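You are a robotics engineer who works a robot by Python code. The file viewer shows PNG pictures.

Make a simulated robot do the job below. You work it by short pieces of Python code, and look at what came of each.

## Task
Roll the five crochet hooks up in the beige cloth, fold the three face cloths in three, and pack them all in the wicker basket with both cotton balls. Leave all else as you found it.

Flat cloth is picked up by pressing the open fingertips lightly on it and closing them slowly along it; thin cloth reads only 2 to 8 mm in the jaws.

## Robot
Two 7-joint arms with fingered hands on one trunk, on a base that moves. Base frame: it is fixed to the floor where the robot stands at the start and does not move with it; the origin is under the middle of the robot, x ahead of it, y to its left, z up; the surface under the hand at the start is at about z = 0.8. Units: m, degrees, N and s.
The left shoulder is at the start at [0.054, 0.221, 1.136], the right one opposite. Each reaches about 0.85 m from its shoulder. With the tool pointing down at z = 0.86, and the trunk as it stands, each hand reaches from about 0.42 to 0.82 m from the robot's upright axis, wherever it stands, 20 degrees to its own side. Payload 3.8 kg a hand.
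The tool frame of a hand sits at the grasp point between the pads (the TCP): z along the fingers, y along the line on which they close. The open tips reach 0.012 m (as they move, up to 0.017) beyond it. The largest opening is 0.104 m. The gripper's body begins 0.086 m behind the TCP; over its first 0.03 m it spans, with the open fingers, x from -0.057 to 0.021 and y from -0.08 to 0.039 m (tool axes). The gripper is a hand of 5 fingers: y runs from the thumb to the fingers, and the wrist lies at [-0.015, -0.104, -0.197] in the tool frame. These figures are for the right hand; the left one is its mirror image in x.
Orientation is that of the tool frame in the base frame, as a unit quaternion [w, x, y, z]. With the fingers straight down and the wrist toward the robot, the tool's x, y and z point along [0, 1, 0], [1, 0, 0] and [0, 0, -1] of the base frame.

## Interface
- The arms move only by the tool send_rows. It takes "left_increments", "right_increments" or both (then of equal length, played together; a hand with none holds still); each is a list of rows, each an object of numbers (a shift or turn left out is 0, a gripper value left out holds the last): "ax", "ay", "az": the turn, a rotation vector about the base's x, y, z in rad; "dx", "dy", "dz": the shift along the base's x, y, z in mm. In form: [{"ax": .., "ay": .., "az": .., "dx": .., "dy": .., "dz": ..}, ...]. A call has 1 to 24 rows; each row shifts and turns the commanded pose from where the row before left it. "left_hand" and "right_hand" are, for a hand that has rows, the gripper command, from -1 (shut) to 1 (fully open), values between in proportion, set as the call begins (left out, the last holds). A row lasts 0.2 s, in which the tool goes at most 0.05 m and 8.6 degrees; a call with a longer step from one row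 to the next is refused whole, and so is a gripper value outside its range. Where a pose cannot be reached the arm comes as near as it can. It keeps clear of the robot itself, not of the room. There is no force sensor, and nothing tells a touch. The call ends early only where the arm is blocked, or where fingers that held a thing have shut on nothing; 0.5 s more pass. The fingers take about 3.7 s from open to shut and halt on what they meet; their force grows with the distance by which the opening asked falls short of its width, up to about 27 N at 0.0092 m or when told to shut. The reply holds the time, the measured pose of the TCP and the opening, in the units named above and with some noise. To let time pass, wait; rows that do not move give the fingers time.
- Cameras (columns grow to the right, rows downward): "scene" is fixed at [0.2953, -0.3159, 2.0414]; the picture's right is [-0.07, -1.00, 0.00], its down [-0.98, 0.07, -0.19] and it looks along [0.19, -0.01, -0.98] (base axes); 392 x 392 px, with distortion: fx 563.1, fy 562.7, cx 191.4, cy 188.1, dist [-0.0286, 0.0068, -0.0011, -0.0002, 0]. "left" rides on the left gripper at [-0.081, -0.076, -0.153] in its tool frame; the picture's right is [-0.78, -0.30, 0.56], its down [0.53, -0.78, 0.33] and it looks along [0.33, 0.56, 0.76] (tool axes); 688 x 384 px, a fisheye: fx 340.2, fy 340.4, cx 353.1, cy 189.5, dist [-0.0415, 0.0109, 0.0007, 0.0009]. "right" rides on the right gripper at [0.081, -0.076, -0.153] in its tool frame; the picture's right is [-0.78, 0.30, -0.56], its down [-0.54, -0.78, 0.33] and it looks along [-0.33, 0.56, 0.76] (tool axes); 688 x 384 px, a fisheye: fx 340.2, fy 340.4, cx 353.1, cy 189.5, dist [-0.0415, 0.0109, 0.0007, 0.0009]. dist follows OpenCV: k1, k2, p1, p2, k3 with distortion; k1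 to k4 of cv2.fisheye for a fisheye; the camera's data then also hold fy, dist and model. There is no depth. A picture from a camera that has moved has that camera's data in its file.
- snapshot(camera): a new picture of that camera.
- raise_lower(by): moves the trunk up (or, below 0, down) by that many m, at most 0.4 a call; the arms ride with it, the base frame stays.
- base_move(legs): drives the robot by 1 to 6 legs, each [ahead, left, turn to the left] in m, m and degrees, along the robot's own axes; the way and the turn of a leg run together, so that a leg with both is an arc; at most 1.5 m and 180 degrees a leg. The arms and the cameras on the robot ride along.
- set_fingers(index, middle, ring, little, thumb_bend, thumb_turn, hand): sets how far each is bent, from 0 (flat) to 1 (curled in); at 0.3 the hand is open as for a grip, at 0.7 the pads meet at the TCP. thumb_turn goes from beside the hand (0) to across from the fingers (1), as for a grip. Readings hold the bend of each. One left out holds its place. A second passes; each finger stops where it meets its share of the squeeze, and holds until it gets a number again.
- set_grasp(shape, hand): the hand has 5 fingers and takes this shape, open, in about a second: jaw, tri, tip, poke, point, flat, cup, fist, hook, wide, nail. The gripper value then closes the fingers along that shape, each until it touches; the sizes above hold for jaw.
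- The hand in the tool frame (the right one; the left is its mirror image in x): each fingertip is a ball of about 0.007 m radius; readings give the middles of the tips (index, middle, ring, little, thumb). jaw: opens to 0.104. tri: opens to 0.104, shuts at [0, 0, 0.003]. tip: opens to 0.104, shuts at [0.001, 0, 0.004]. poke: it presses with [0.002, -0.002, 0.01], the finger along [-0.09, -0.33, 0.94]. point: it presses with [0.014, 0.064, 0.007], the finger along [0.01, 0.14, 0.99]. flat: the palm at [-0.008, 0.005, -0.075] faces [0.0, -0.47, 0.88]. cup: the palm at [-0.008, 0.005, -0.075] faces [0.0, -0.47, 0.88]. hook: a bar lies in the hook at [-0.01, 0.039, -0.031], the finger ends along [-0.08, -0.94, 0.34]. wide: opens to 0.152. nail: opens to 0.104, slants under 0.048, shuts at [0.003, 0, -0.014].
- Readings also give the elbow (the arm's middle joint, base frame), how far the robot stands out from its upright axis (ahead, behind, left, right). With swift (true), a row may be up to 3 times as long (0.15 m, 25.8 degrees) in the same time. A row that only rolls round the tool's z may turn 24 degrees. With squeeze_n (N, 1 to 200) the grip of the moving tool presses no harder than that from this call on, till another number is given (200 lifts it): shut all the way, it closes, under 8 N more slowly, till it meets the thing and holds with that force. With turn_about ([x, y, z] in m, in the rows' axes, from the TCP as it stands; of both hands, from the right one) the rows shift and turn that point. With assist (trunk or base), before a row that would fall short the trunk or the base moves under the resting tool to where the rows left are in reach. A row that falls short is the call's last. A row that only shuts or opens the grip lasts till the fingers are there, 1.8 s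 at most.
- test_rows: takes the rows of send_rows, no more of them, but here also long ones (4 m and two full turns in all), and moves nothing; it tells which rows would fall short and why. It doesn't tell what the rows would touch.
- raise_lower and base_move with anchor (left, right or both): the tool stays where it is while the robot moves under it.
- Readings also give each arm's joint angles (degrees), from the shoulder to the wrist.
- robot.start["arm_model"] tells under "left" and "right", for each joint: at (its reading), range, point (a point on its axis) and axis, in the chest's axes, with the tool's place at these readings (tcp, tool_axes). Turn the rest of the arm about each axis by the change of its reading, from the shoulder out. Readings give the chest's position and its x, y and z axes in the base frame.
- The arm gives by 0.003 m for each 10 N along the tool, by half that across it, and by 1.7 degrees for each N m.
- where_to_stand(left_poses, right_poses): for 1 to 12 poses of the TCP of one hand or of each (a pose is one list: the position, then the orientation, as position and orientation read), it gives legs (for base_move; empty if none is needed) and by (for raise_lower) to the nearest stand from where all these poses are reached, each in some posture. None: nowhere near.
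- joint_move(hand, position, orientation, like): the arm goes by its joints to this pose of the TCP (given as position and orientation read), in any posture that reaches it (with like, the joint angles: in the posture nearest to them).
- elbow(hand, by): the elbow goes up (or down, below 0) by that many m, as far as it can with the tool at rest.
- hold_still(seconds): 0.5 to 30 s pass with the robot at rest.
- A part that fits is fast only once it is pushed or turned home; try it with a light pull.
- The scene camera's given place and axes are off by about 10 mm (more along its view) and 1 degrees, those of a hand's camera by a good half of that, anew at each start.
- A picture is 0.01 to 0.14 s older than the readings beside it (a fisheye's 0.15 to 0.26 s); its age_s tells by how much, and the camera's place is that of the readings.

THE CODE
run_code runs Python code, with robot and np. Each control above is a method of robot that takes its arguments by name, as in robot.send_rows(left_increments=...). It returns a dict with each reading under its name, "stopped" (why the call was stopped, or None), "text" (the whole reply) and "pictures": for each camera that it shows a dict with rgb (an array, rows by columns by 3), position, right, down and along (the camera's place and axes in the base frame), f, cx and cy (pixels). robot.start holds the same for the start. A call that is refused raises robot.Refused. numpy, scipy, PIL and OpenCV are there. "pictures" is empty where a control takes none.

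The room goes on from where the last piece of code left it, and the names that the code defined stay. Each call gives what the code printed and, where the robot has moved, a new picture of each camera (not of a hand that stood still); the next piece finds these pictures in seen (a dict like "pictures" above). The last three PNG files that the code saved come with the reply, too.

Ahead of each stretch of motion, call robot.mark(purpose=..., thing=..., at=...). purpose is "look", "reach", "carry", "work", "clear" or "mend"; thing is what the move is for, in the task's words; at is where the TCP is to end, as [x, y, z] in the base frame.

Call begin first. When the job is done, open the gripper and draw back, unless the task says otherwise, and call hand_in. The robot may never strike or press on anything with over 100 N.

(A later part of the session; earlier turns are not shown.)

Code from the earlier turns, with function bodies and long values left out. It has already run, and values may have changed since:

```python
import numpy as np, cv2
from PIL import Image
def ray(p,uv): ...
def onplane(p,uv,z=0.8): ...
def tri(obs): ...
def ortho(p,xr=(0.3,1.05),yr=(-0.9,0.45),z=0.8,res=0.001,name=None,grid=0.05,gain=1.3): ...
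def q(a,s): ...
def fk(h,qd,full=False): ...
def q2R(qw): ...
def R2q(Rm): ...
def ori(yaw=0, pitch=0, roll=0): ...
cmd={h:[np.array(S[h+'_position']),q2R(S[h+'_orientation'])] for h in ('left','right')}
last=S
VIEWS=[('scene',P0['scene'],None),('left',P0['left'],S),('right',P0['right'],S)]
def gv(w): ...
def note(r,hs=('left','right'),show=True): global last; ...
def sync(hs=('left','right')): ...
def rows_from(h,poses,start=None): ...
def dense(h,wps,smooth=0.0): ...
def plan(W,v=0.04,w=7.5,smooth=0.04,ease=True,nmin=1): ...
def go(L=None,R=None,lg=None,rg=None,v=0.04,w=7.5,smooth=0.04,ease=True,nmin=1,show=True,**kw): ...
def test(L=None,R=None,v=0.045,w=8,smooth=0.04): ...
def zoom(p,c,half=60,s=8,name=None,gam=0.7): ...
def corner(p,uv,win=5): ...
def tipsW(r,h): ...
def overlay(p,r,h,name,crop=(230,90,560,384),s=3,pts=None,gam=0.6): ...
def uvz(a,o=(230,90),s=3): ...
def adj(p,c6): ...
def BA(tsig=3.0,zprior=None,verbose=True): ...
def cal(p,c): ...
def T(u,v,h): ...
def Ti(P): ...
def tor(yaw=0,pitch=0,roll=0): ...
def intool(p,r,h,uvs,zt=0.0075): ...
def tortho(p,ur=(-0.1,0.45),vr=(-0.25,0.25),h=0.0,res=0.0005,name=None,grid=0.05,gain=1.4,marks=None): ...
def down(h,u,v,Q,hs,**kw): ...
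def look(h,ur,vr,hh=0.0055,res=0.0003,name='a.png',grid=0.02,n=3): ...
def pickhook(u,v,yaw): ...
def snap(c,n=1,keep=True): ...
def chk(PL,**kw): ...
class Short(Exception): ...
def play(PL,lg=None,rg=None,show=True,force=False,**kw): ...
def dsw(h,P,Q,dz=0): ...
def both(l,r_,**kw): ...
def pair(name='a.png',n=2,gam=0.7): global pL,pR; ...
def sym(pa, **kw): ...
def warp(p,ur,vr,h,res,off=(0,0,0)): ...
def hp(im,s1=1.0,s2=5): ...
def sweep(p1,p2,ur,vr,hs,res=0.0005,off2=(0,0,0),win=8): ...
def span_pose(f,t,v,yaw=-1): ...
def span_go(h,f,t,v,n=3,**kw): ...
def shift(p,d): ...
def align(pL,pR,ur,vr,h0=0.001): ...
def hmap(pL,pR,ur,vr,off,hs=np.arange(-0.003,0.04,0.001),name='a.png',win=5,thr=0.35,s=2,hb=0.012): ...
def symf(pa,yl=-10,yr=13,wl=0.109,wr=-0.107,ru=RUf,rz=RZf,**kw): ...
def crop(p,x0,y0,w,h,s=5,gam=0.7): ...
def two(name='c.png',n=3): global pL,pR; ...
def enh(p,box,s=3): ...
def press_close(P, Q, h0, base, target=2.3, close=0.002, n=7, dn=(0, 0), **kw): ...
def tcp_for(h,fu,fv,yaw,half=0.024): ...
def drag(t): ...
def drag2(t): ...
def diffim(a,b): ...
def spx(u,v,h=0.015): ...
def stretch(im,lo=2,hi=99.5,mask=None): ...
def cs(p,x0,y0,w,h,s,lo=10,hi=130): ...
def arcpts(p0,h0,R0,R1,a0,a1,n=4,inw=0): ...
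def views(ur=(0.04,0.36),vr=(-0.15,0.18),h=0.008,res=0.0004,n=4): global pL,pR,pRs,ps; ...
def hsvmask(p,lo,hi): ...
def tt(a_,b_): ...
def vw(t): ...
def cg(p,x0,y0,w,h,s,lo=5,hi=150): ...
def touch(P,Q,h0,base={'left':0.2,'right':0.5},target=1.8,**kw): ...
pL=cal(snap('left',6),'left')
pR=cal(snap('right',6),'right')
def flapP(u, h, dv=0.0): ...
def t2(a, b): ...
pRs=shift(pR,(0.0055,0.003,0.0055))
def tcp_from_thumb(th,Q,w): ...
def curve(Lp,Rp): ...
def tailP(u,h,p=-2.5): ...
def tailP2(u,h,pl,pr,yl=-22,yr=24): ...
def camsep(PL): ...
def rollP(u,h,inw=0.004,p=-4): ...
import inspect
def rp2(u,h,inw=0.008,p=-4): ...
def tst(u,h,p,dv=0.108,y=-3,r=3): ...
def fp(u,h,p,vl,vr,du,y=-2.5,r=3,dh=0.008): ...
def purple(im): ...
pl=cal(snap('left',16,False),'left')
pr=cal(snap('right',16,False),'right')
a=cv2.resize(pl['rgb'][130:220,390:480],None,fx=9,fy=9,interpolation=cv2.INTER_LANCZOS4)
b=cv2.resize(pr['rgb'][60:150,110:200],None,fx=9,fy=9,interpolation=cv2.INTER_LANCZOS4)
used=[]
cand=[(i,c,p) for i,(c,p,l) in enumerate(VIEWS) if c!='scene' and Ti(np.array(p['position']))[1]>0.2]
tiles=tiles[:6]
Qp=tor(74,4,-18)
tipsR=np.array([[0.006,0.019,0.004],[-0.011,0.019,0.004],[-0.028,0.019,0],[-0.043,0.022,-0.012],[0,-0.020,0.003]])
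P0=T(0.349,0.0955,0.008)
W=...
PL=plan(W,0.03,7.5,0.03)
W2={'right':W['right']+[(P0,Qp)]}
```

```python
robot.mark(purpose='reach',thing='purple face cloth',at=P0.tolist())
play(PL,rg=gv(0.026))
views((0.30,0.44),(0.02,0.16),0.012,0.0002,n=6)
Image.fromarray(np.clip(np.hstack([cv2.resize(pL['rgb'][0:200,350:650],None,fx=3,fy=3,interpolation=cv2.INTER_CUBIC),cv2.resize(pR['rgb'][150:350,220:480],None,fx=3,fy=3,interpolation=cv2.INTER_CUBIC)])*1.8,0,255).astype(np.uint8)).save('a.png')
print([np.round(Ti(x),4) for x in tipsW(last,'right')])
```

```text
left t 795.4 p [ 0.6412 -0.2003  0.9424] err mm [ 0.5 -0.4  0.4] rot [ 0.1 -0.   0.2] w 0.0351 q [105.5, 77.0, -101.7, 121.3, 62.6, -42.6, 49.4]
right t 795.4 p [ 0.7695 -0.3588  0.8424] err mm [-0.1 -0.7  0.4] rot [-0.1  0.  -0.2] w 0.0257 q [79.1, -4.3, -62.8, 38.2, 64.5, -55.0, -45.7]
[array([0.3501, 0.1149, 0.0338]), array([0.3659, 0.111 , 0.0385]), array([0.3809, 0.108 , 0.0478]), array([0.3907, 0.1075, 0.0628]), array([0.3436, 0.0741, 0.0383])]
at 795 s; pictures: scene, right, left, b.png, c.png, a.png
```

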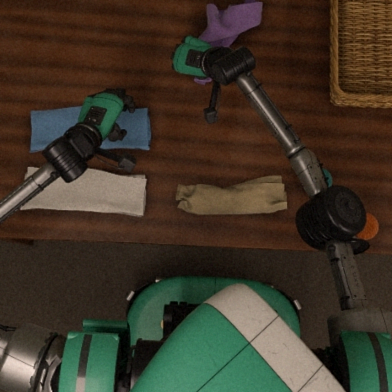

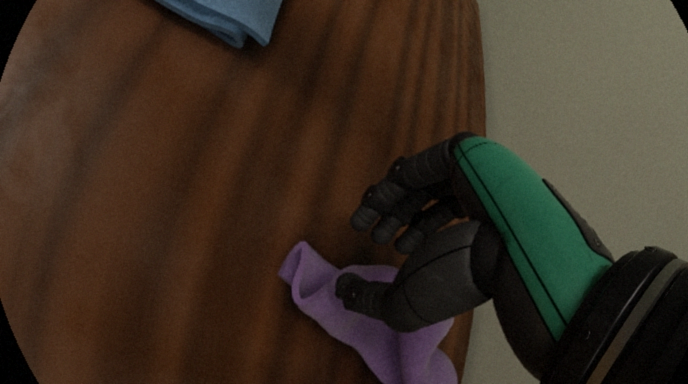

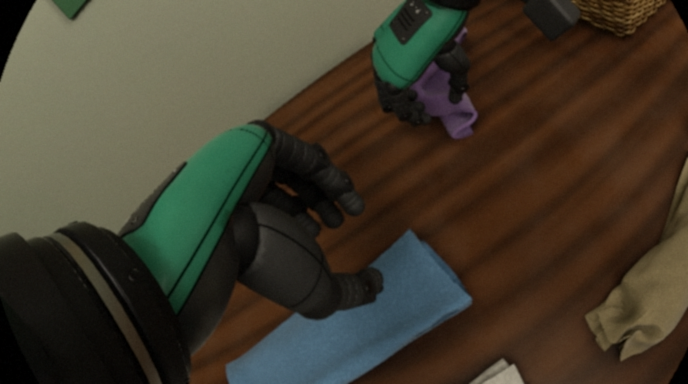

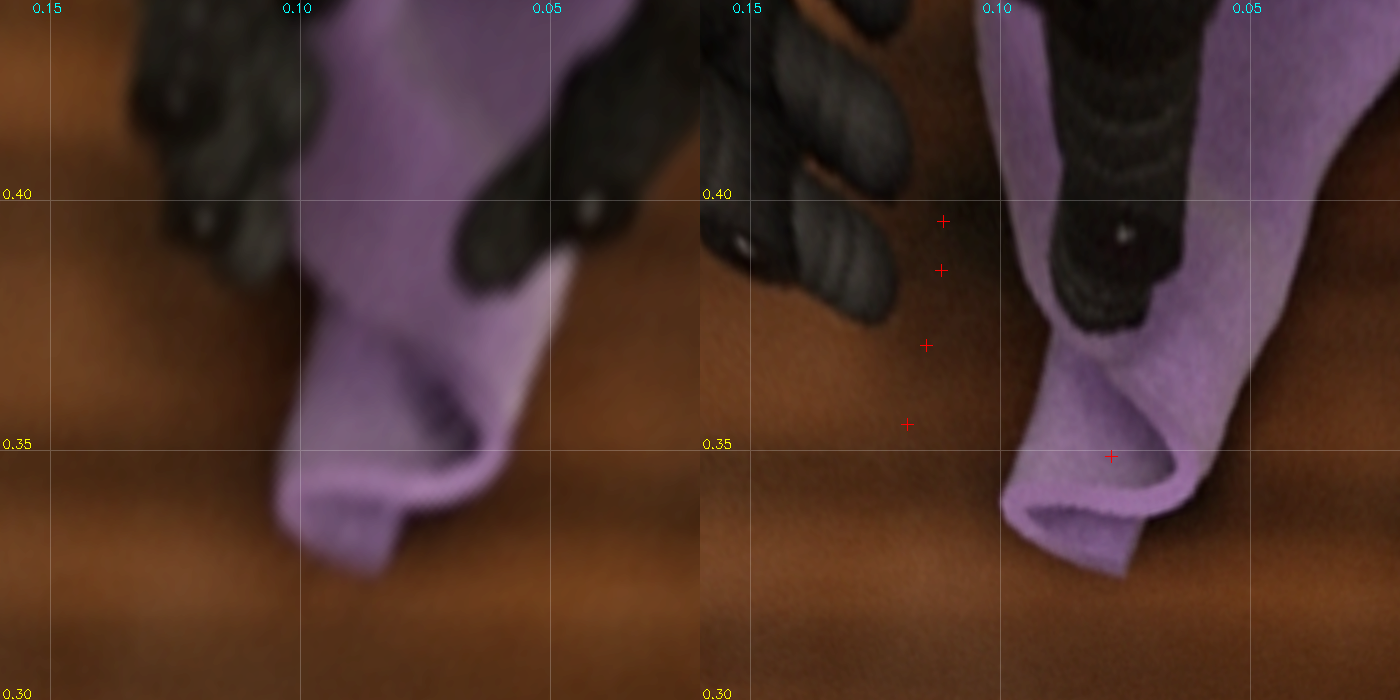

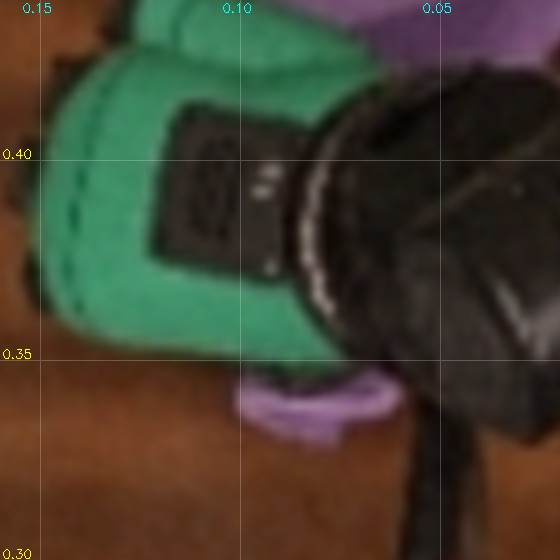

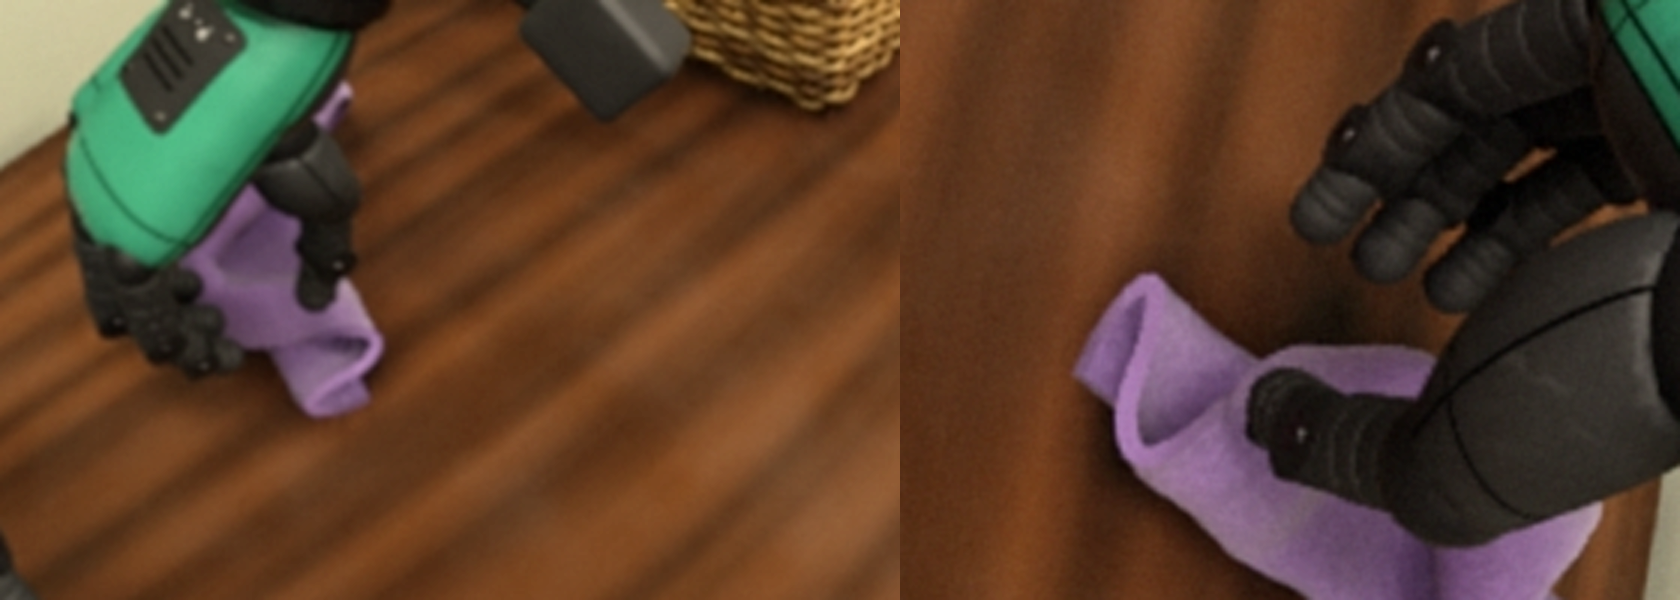

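```python
go(R=[(T(0.348,0.0955,0.016),Qp)],v=0.012,show=False)
print('free',(last['right_position'][2]-cmd['right'][0][2])*1000)
H=touch({'right':(0.348,0.0955)},{'right':Qp},{'right':0.006},base={'right':0.3},target=1.5)
p=snap('right',4); Image.fromarray(np.clip(cv2.resize(p['rgb'][150:350,220:480],None,fx=3,fy=3,interpolation=cv2.INTER_CUBIC)*1.8,0,255).astype(np.uint8)).save('a.png')
print(H,last['right_fingertips'])
```

```text
free -0.200000000000089
press {'right': 0.7} {'right': 0.006}
press {'right': 1.1} {'right': 0.0052}
{'right': np.float64(0.004799999999999957)} [[0.0059, 0.02, 0.0035], [-0.011, 0.0204, 0.0041], [-0.0284, 0.021, -0.0001], [-0.0422, 0.0222, -0.0115], [-0.0004, -0.0203, 0.0034]]
at 798 s; pictures: scene, right, a.png
```

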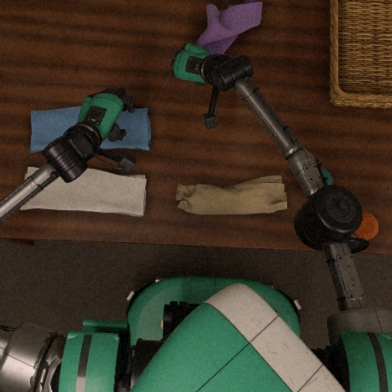

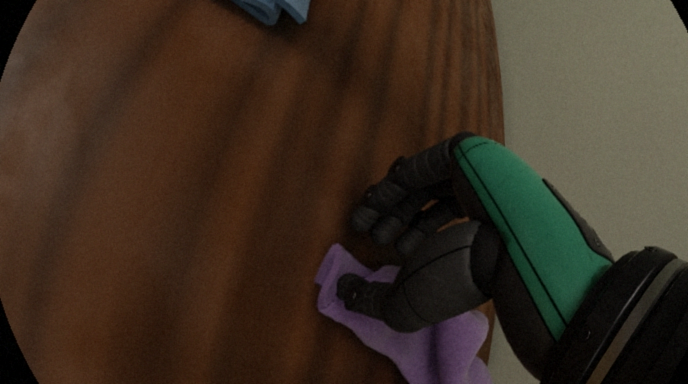

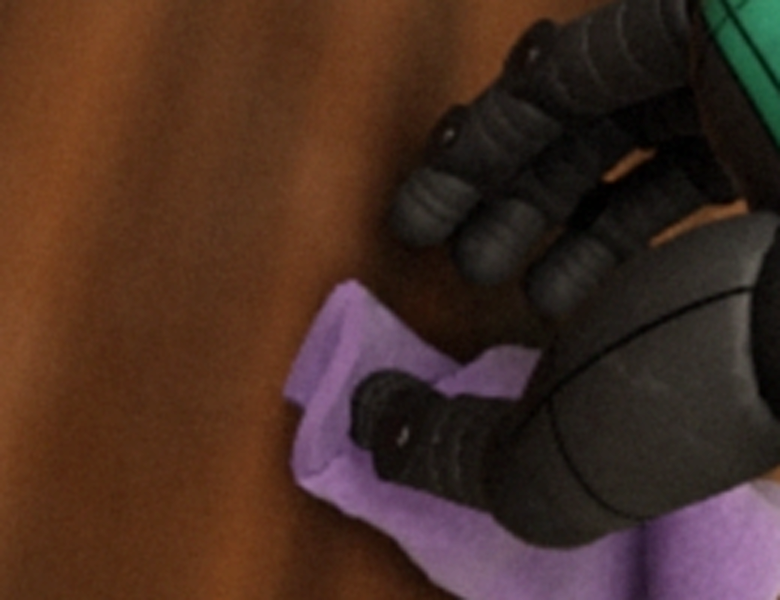

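```python
play({'right':[(T(0.348,0.0955,0.0052),Qp)]*6},rg=gv(0.002))
print(last['right_fingertips'])
def zoomR(name='a.png',box=(120,384,170,520),f=3,c='right'):
    p=snap(c,4); Image.fromarray(np.clip(cv2.resize(p['rgb'][box[0]:box[1],box[2]:box[3]],None,fx=f,fy=f,interpolation=cv2.INTER_CUBIC)*1.8,0,255).astype(np.uint8)).save(name)
zoomR('b.png')
robot.mark(purpose='carry',thing='purple face cloth',at=T(0.338,0.09,0.06).tolist())
try: go(R=[(T(0.346,0.0955,0.025),Qp),(T(0.338,0.09,0.06),tor(68,3,-14))],v=0.012)
except Short: pass
print(last['right_fingertips'])
zoomR('a.png'); zoomR('c.png',(0,200,350,600),4,'left')
```

```text
right t 800.7 p [ 0.7686 -0.358   0.808 ] err mm [-0.1 -0.   0.8] rot [ 0.  -0.  -0.2] w 0.0 q [80.4, -4.9, -74.3, 33.4, 75.7, -48.1, -47.5]
[[0.0061, -0.0012, 0.0034], [-0.0103, 0.0022, 0.0051], [-0.0282, 0.0009, -0.0002], [-0.0428, 0.002, -0.0122], [-0.0015, -0.0015, 0.002]]
right t 802.4 p [ 0.7587 -0.3624  0.8618] err mm [ 0.7 -0.3 -0.2] rot [ 0.1 -0.1  0. ] w 0.0 q [85.6, 1.9, -78.2, 45.9, 77.5, -52.5, -31.9]
[[0.0071, 0.0015, 0.0039], [-0.0117, 0.0035, 0.0047], [-0.0282, 0.0026, 0.0004], [-0.0433, 0.0063, -0.0119], [-0.0015, -0.0015, 0.002]]
at 803 s; pictures: scene, right, b.png, a.png, c.png
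```

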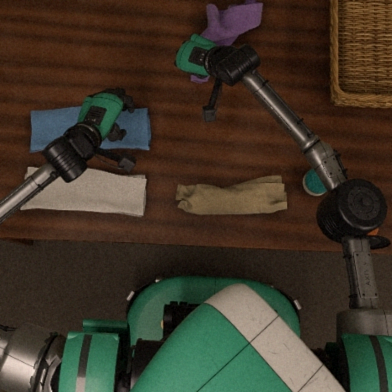

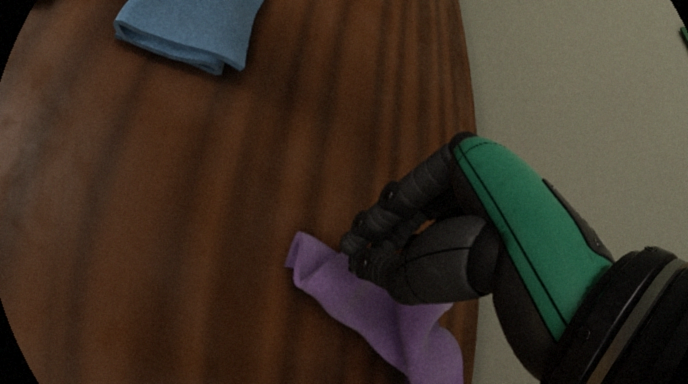

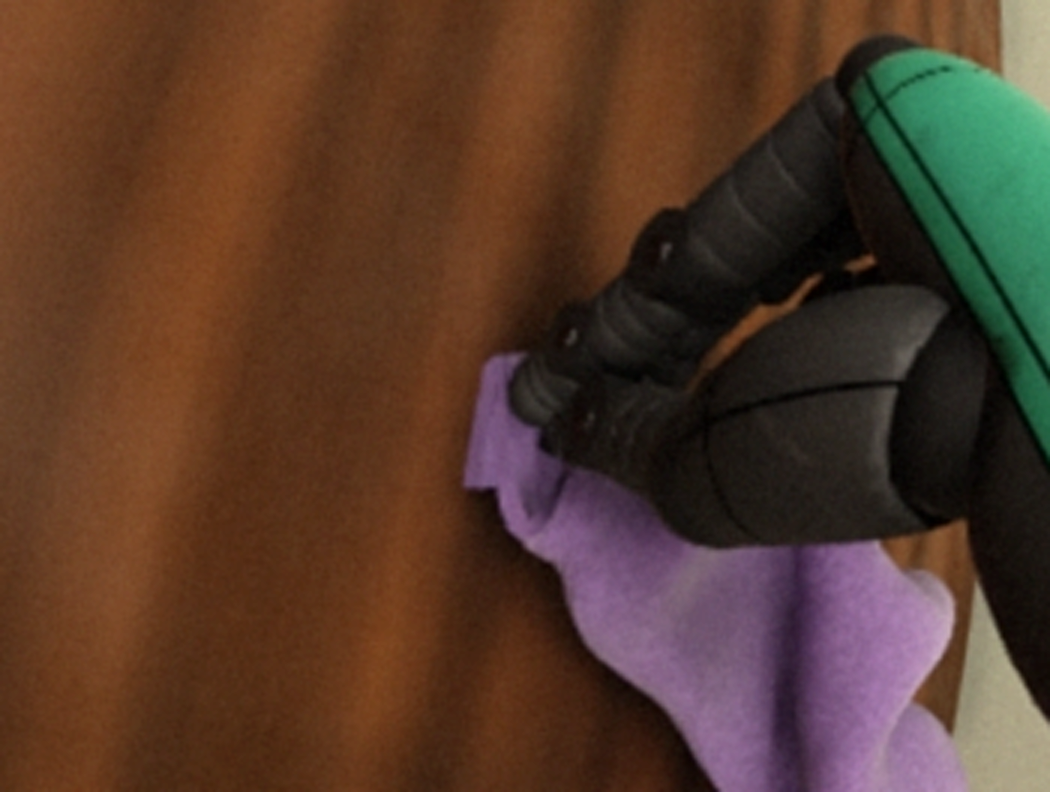

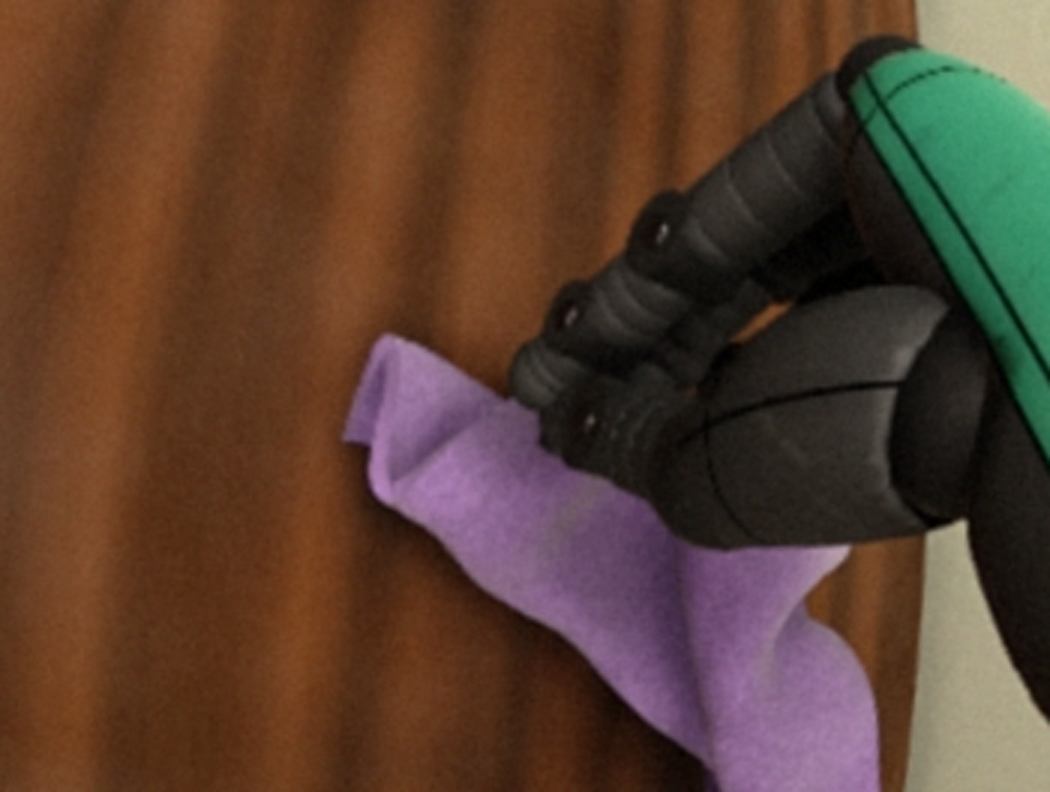

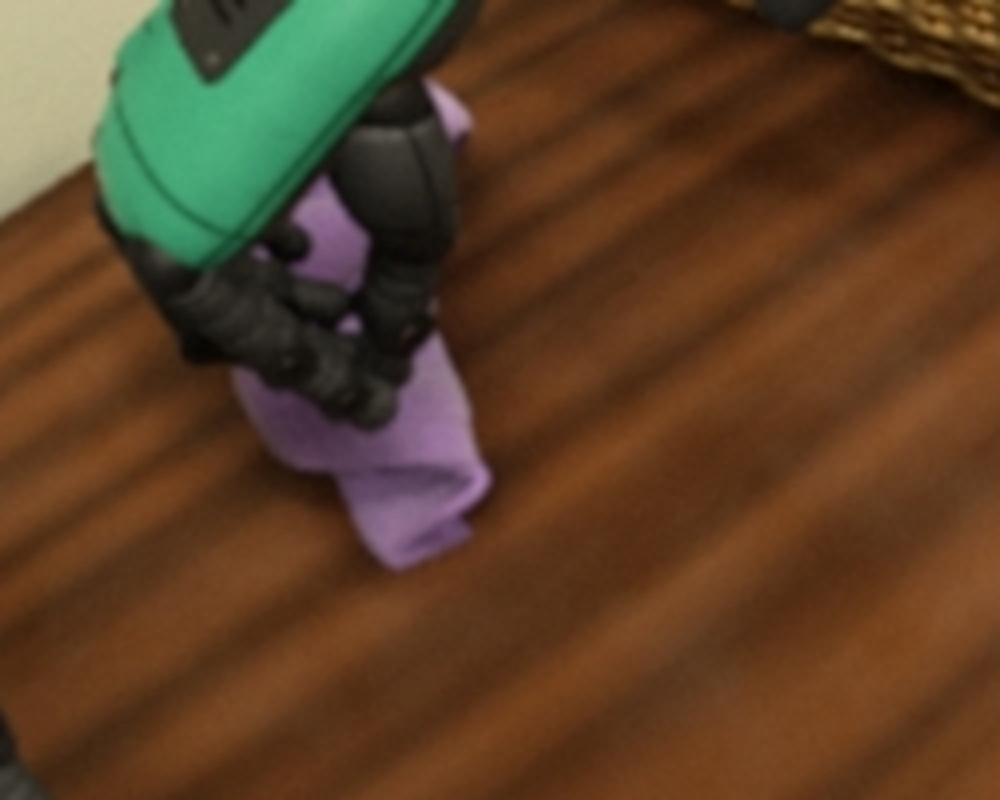

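```python
pr=cal(snap('right',6),'right'); pl=cal(snap('left',6),'left')
i3=tortho(shift(pr,(0,0,0.009)),(0.30,0.44),(0.02,0.16),0.012,0.0002,None,0.02,gain=1.8)
i2=tortho(pl,(0.30,0.44),(0.02,0.16),0.012,0.0002,None,0.02,gain=1.8)
Image.fromarray(np.hstack([i2,i3])).save('b.png')
```

```text
at 803 s; pictures: b.png
```

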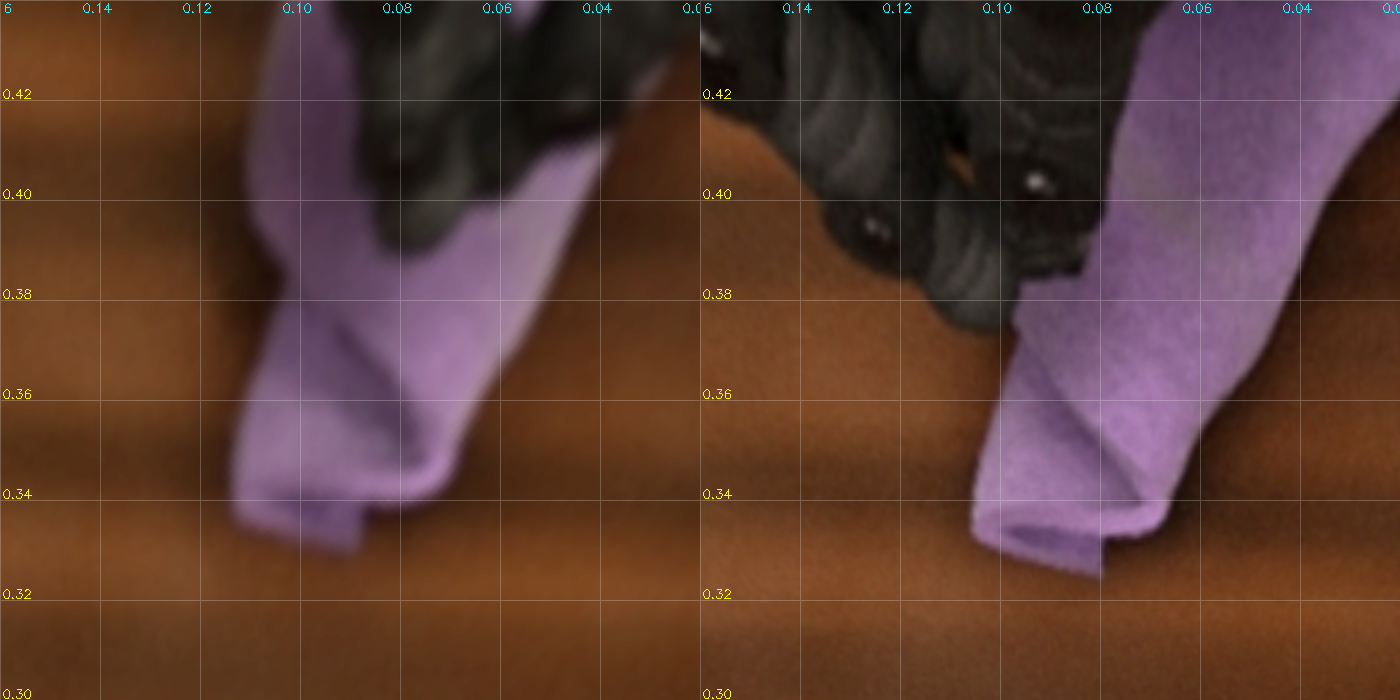

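```python
Qp=tor(73,-2.5,-16)
robot.mark(purpose='mend',thing='purple face cloth, missed pinch',at=T(0.349,0.081,0.002).tolist())
go(R=[(T(0.346,0.081,0.045),Qp)],rg=gv(0.058),nmin=8,show=False)
go(R=[(T(0.349,0.081,0.010),Qp)],v=0.015,show=False)
H=touch({'right':(0.349,0.081)},{'right':Qp},{'right':0.001},base={'right':0.0},target=1.1)
zoomR('b.png')
play({'right':[(T(0.349,0.081,H['right']),Qp)]*10},rg=gv(0.003))
print(last['right_fingertips'])
zoomR('a.png'); zoomR('c.png',(0,200,350,600),4,'left')
```

```text
press {'right': 2.0} {'right': 0.001}
right t 810.8 p [ 0.7676 -0.372   0.8056] err mm [-0.1  0.5  1.7] rot [-0.1 -0.2 -0. ] w 0.0003 q [77.9, 2.4, -74.1, 41.4, 80.8, -43.9, -47.8]
[[0.0061, 0.0056, 0.0049], [-0.0113, 0.0073, 0.0036], [-0.0281, 0.0015, 0.0001], [-0.042, 0.0024, -0.0128], [0.0001, -0.0123, 0.0029]]
at 811 s; pictures: scene, right, b.png, a.png, c.png
```

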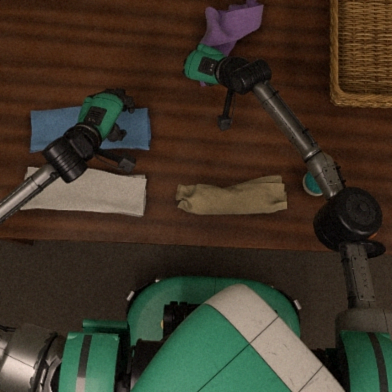

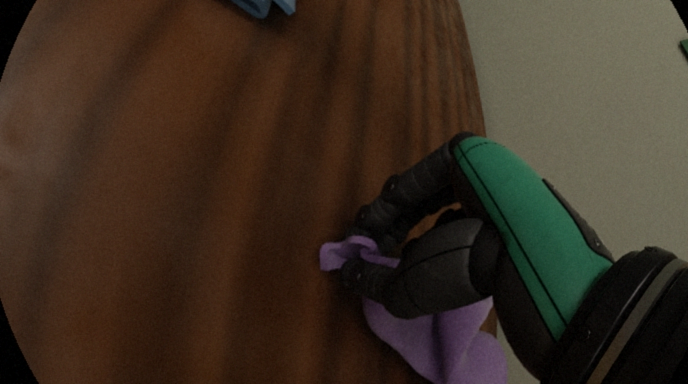

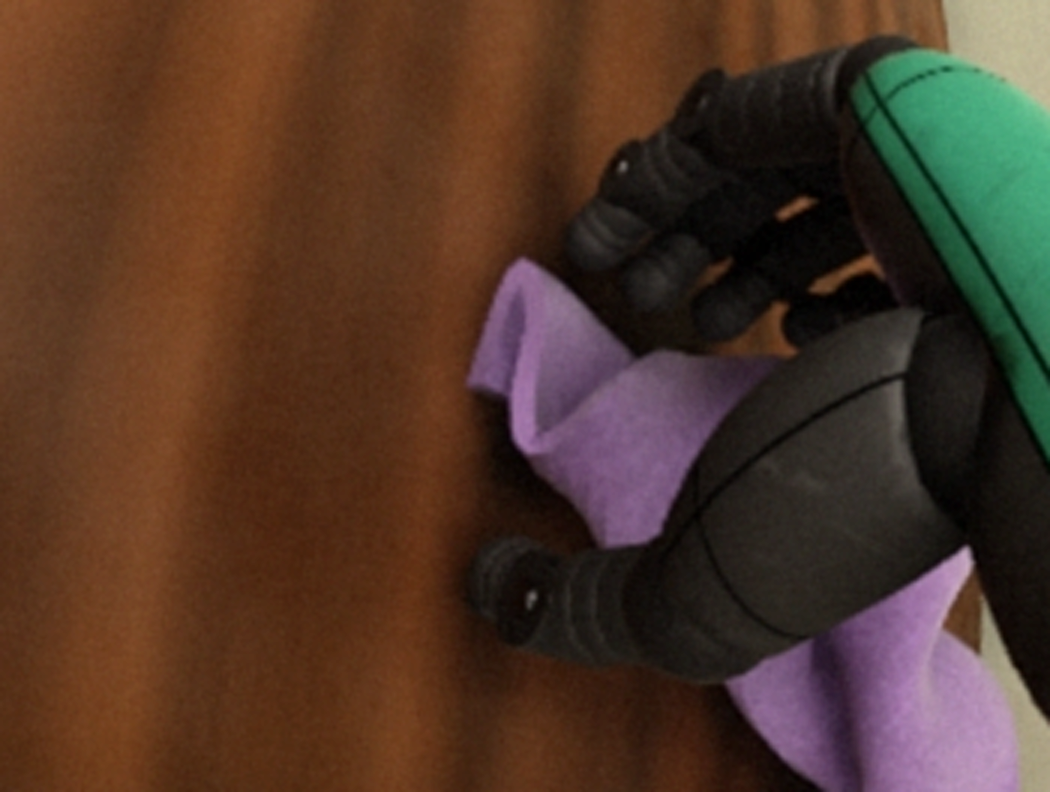

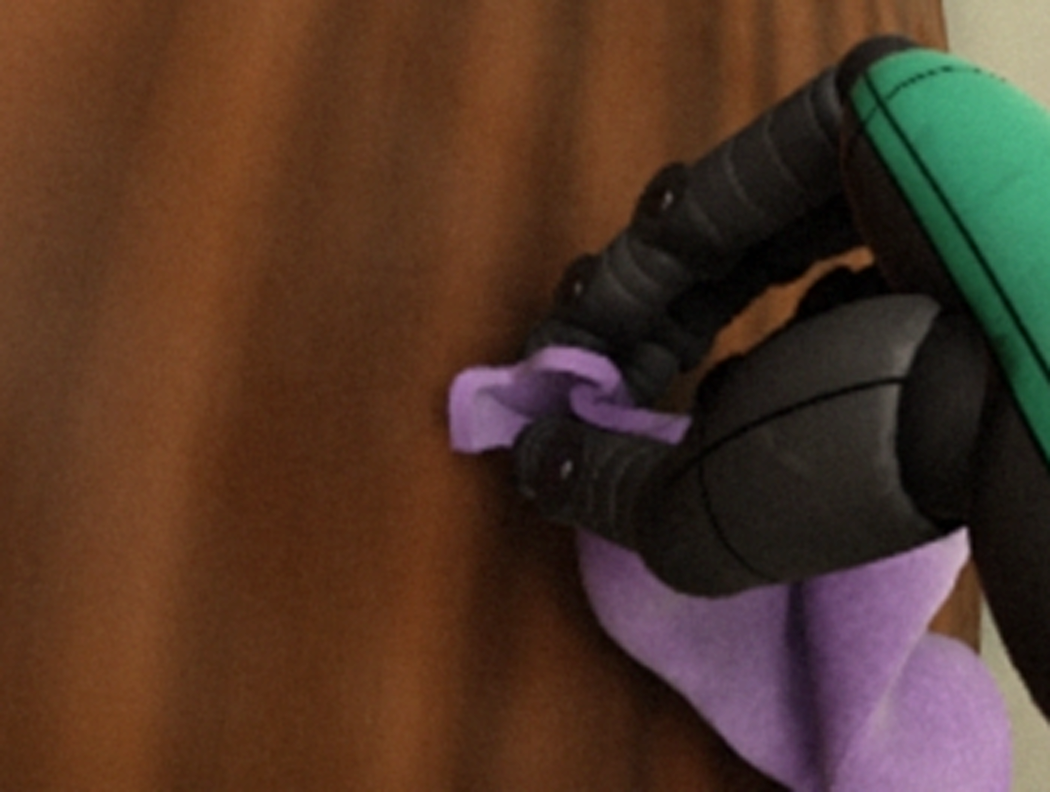

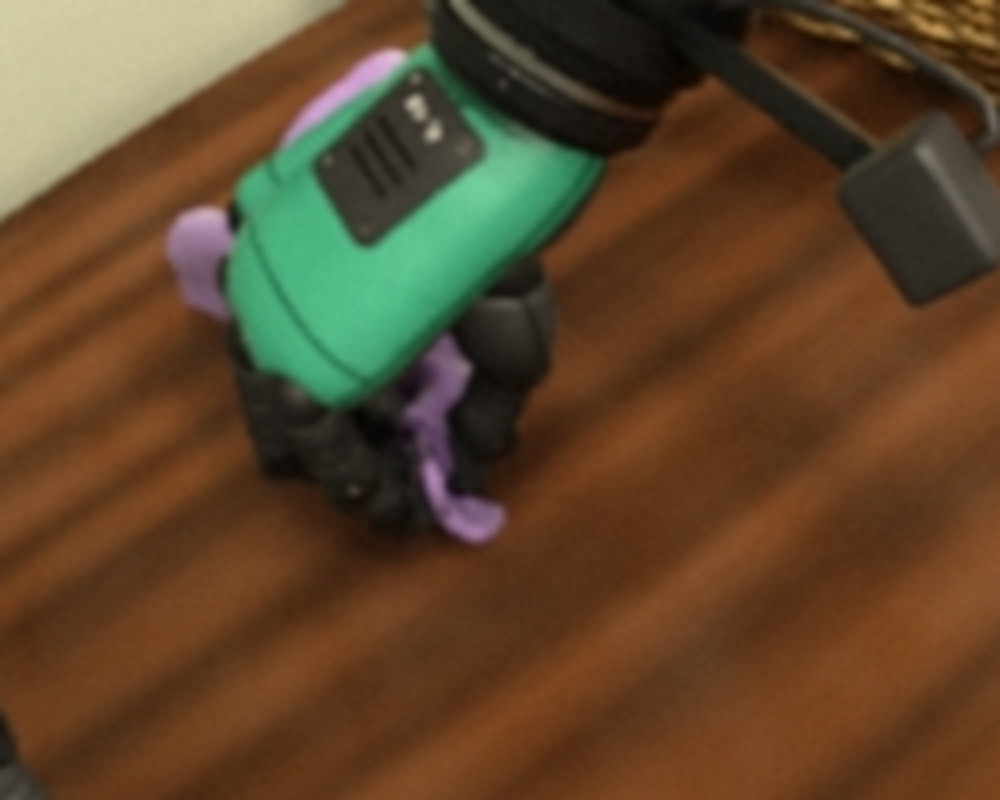

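```python
W={'right':[(T(0.345,0.078,0.04),Qp),(T(0.33,0.05,0.17),tor(60,-8,-14)),(T(0.30,0.0,0.33),tor(40,-25,-5))],
   'left':[(T(0.20,0.235,0.142),tor(-10,-10,-14)),(T(0.20,0.225,0.16),tor(-12,-15,-28)),(T(0.20,0.21,0.18),tor(-15,-20,-42))]}
PL=plan(W,0.03,7.5,0.03); print(len(PL['left']),chk(PL),camsep(PL).min())
robot.mark(purpose='work',thing='purple face cloth',at=T(0.30,0.0,0.33).tolist())
try: play(PL)
except Short: pass
robot.hold_still(seconds=1.0)
def both(name='a.png',f=1.2,n=4):
    global pL,pR,pRs
    pL=cal(snap('left',n),'left'); pR=cal(snap('right',n),'right'); pRs=shift(pR,(0.0055,0.003,0.0055))
    Image.fromarray(np.clip(cv2.resize(np.vstack([pL['rgb'],pR['rgb']]),None,fx=2,fy=2,interpolation=cv2.INTER_CUBIC)*1.6,0,255).astype(np.uint8)).save(name)
both()
print(last['right_fingertips'])
```

```text
13 True 0.24
right t 813.8 p [ 0.7084 -0.4461  1.1326] err mm [0.1 0.1 0.6] rot [ 0.1 -0.2 -0.2] w 0.0003 q [96.3, 35.5, -65.4, 94.8, 64.5, -55.7, 21.3]
left t 813.8 p [ 0.6376 -0.2248  0.9827] err mm [ 0.3 -0.1  0.7] rot [0.2 0.3 0. ] w 0.0351 q [91.4, 80.9, -91.9, 109.9, 141.1, -23.5, -18.3]
[[0.0064, 0.0044, 0.0041], [-0.0113, 0.0073, 0.0036], [-0.0281, 0.0001, 0.0006], [-0.042, 0.0012, -0.0123], [-0.0013, -0.0115, 0.0046]]
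at 815 s; pictures: scene, right, left, a.png
```

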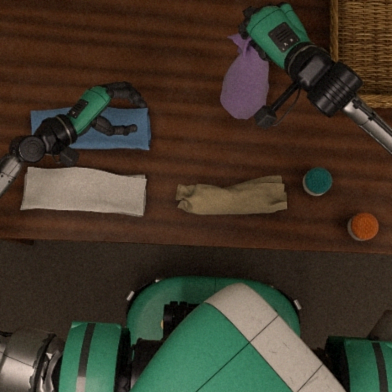

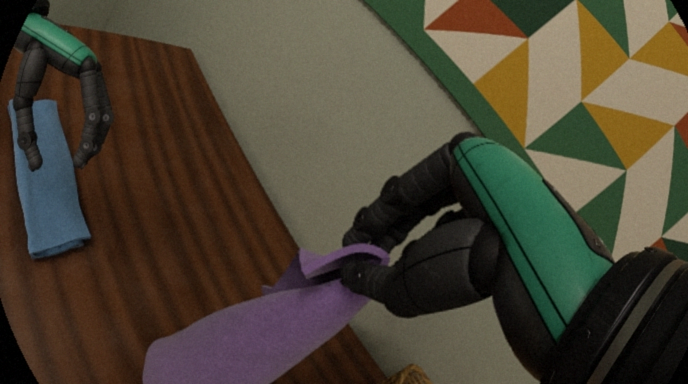

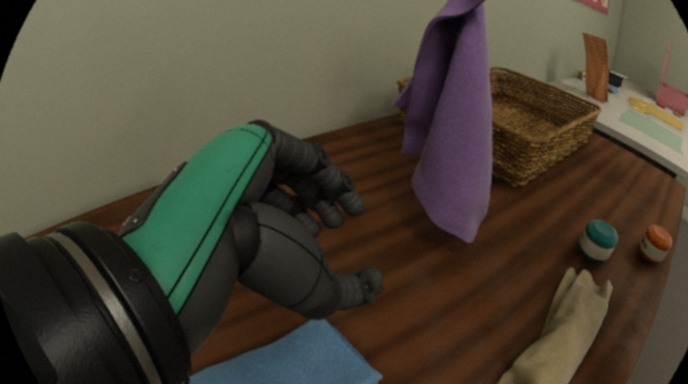

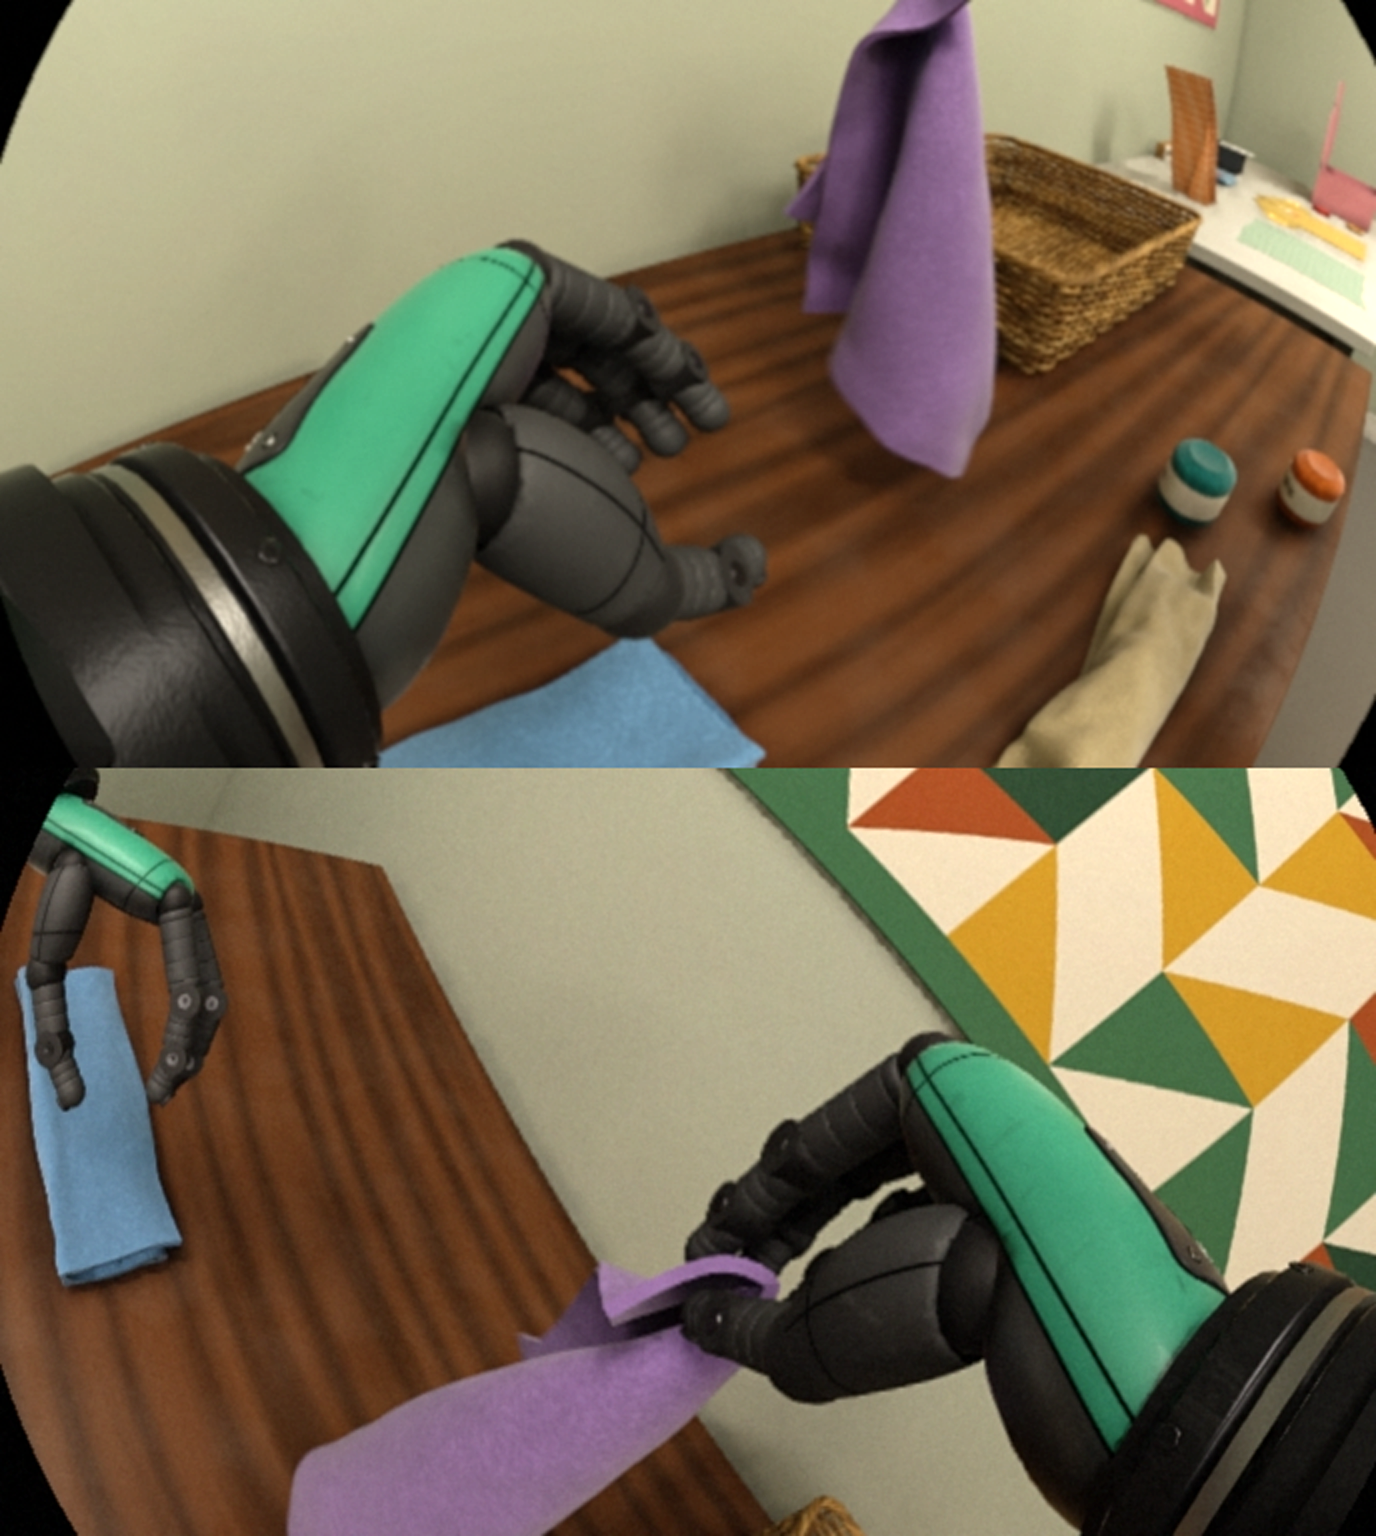

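```python
both('a.png',n=10)
def t3(a,b):  # coordinates in the stacked picture
    return tt((a[0]/2,a[1]/2),(b[0]/2,(b[1]-768)/2))
print(t3((790,213),(520,1335)), t3((808,310),(520,1335)), t3((808,310),(525,1358)))
ps=cal(snap('scene',8),'scene')
a=cv2.resize(pL['rgb'][0:260,370:530],None,fx=5,fy=5,interpolation=cv2.INTER_LANCZOS4)
b=cv2.resize(pR['rgb'][224:384,130:410],None,fx=4,fy=4,interpolation=cv2.INTER_LANCZOS4)
c=cv2.resize(ps['rgb'][20:130,200:300],None,fx=6,fy=6,interpolation=cv2.INTER_LANCZOS4)
im=np.zeros((1300,800+1120,3),np.uint8); im[:,:800]=a; im[:640,800:]=b; im[640:1300,800:1400]=c
Image.fromarray(np.clip(im*2.0,0,255).astype(np.uint8)).save('a.png')
print(np.round(Ti(np.array(pL['position'])),3),np.round(Ti(np.array(pR['position'])),3))
```

```text
(array([0.369 , 0.0398, 0.1783]), np.float64(0.4)) (array([0.3741, 0.0386, 0.1344]), np.float64(26.8)) (array([0.3826, 0.028 , 0.1237]), np.float64(23.1))
[0.078 0.29  0.314] [ 0.131 -0.011  0.43 ]
at 820 s; pictures: a.png
```

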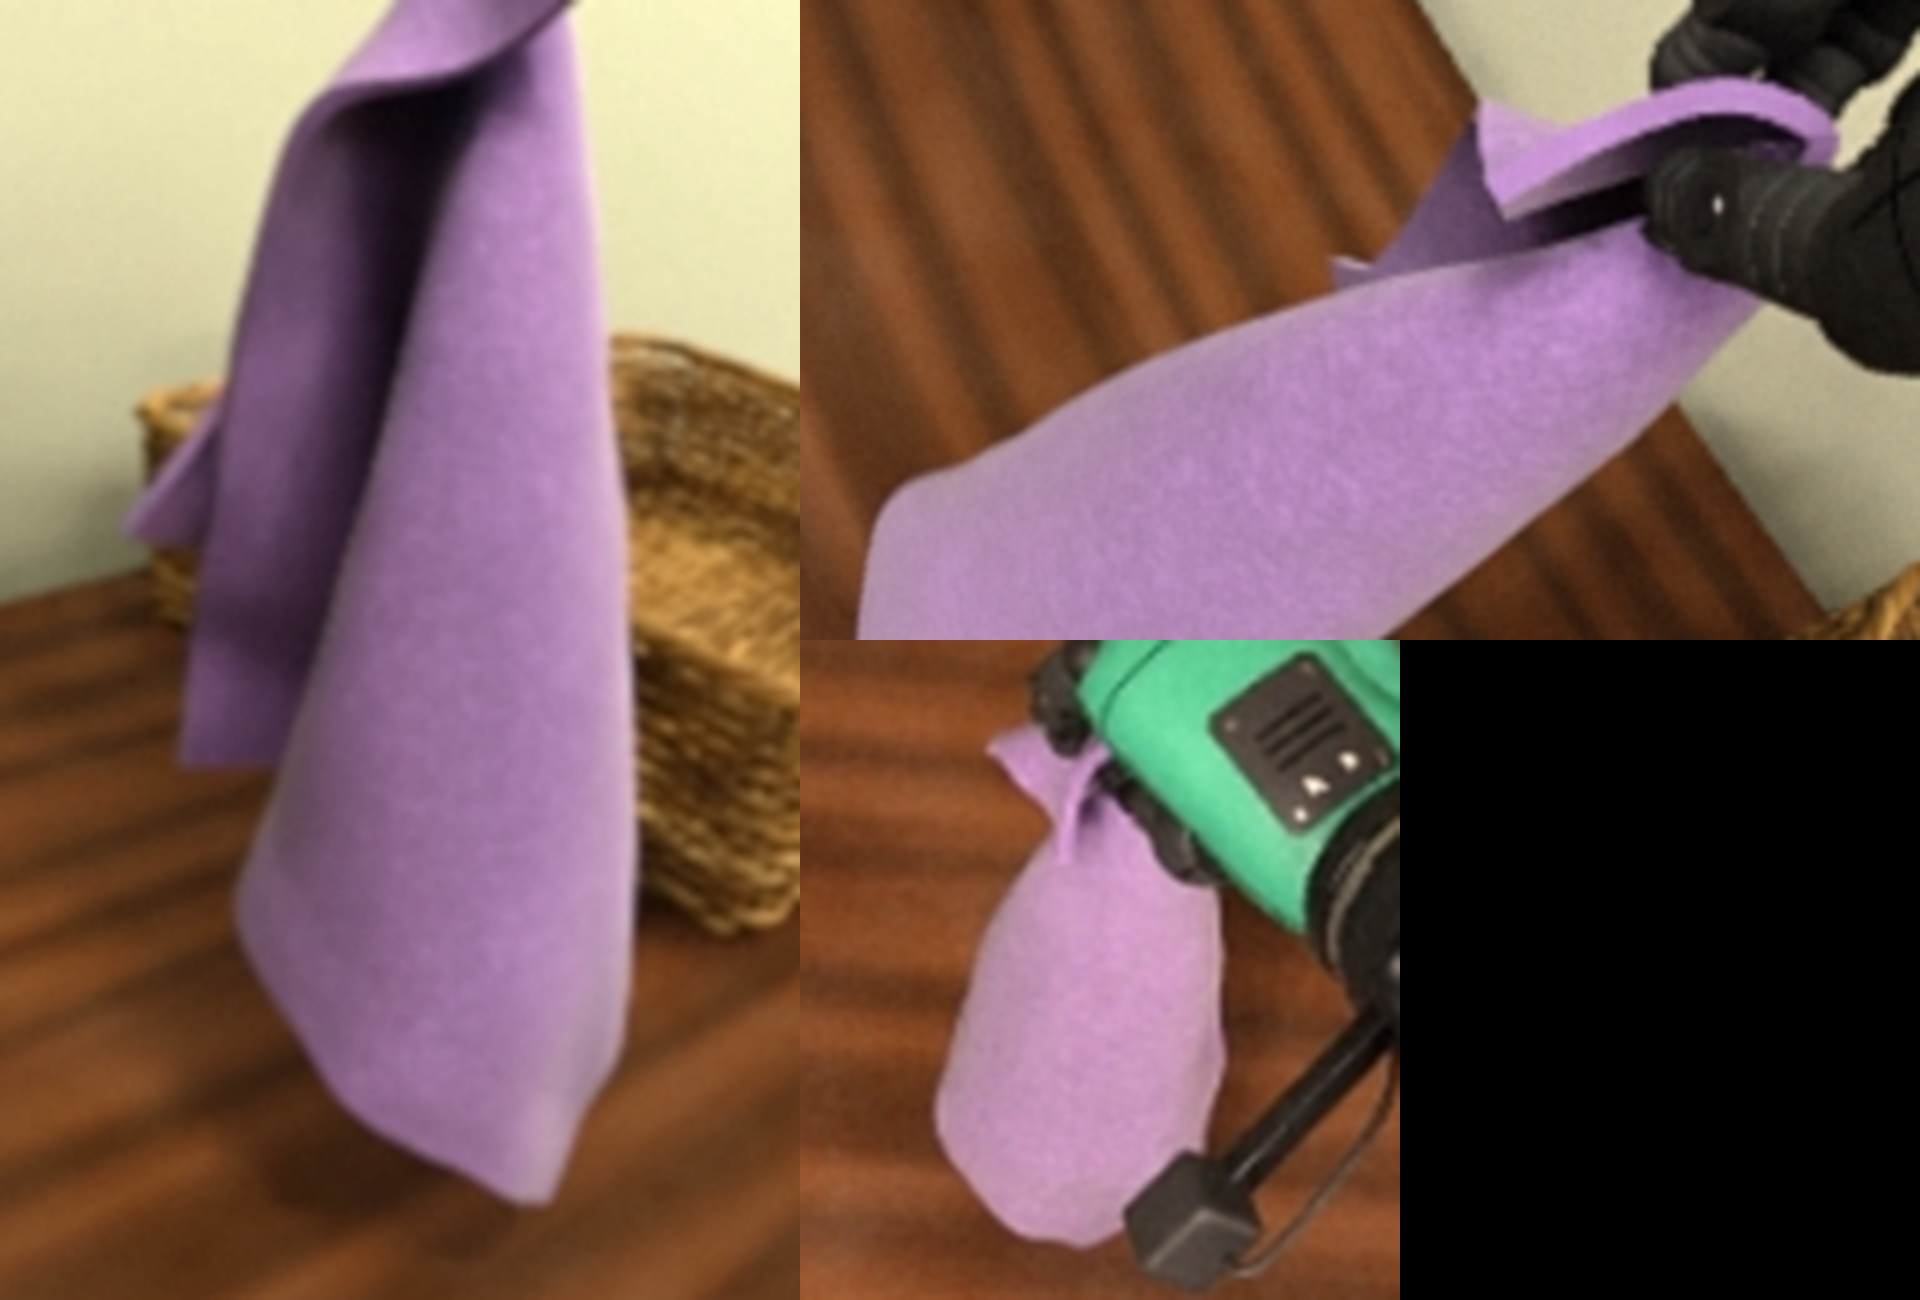

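```python
print(tt((432,22),(300,249)), tt((486,0),(306.5,278)))
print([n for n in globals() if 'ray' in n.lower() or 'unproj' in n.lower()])
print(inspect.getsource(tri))
```

```text
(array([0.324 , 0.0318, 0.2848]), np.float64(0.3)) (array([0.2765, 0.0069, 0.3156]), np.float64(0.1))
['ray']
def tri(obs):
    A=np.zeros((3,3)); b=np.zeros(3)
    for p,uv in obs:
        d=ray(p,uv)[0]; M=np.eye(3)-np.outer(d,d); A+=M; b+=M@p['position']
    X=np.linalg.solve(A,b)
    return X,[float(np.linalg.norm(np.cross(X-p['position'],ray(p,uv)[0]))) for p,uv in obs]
at 820 s; pictures: none, as the robot has not moved
```

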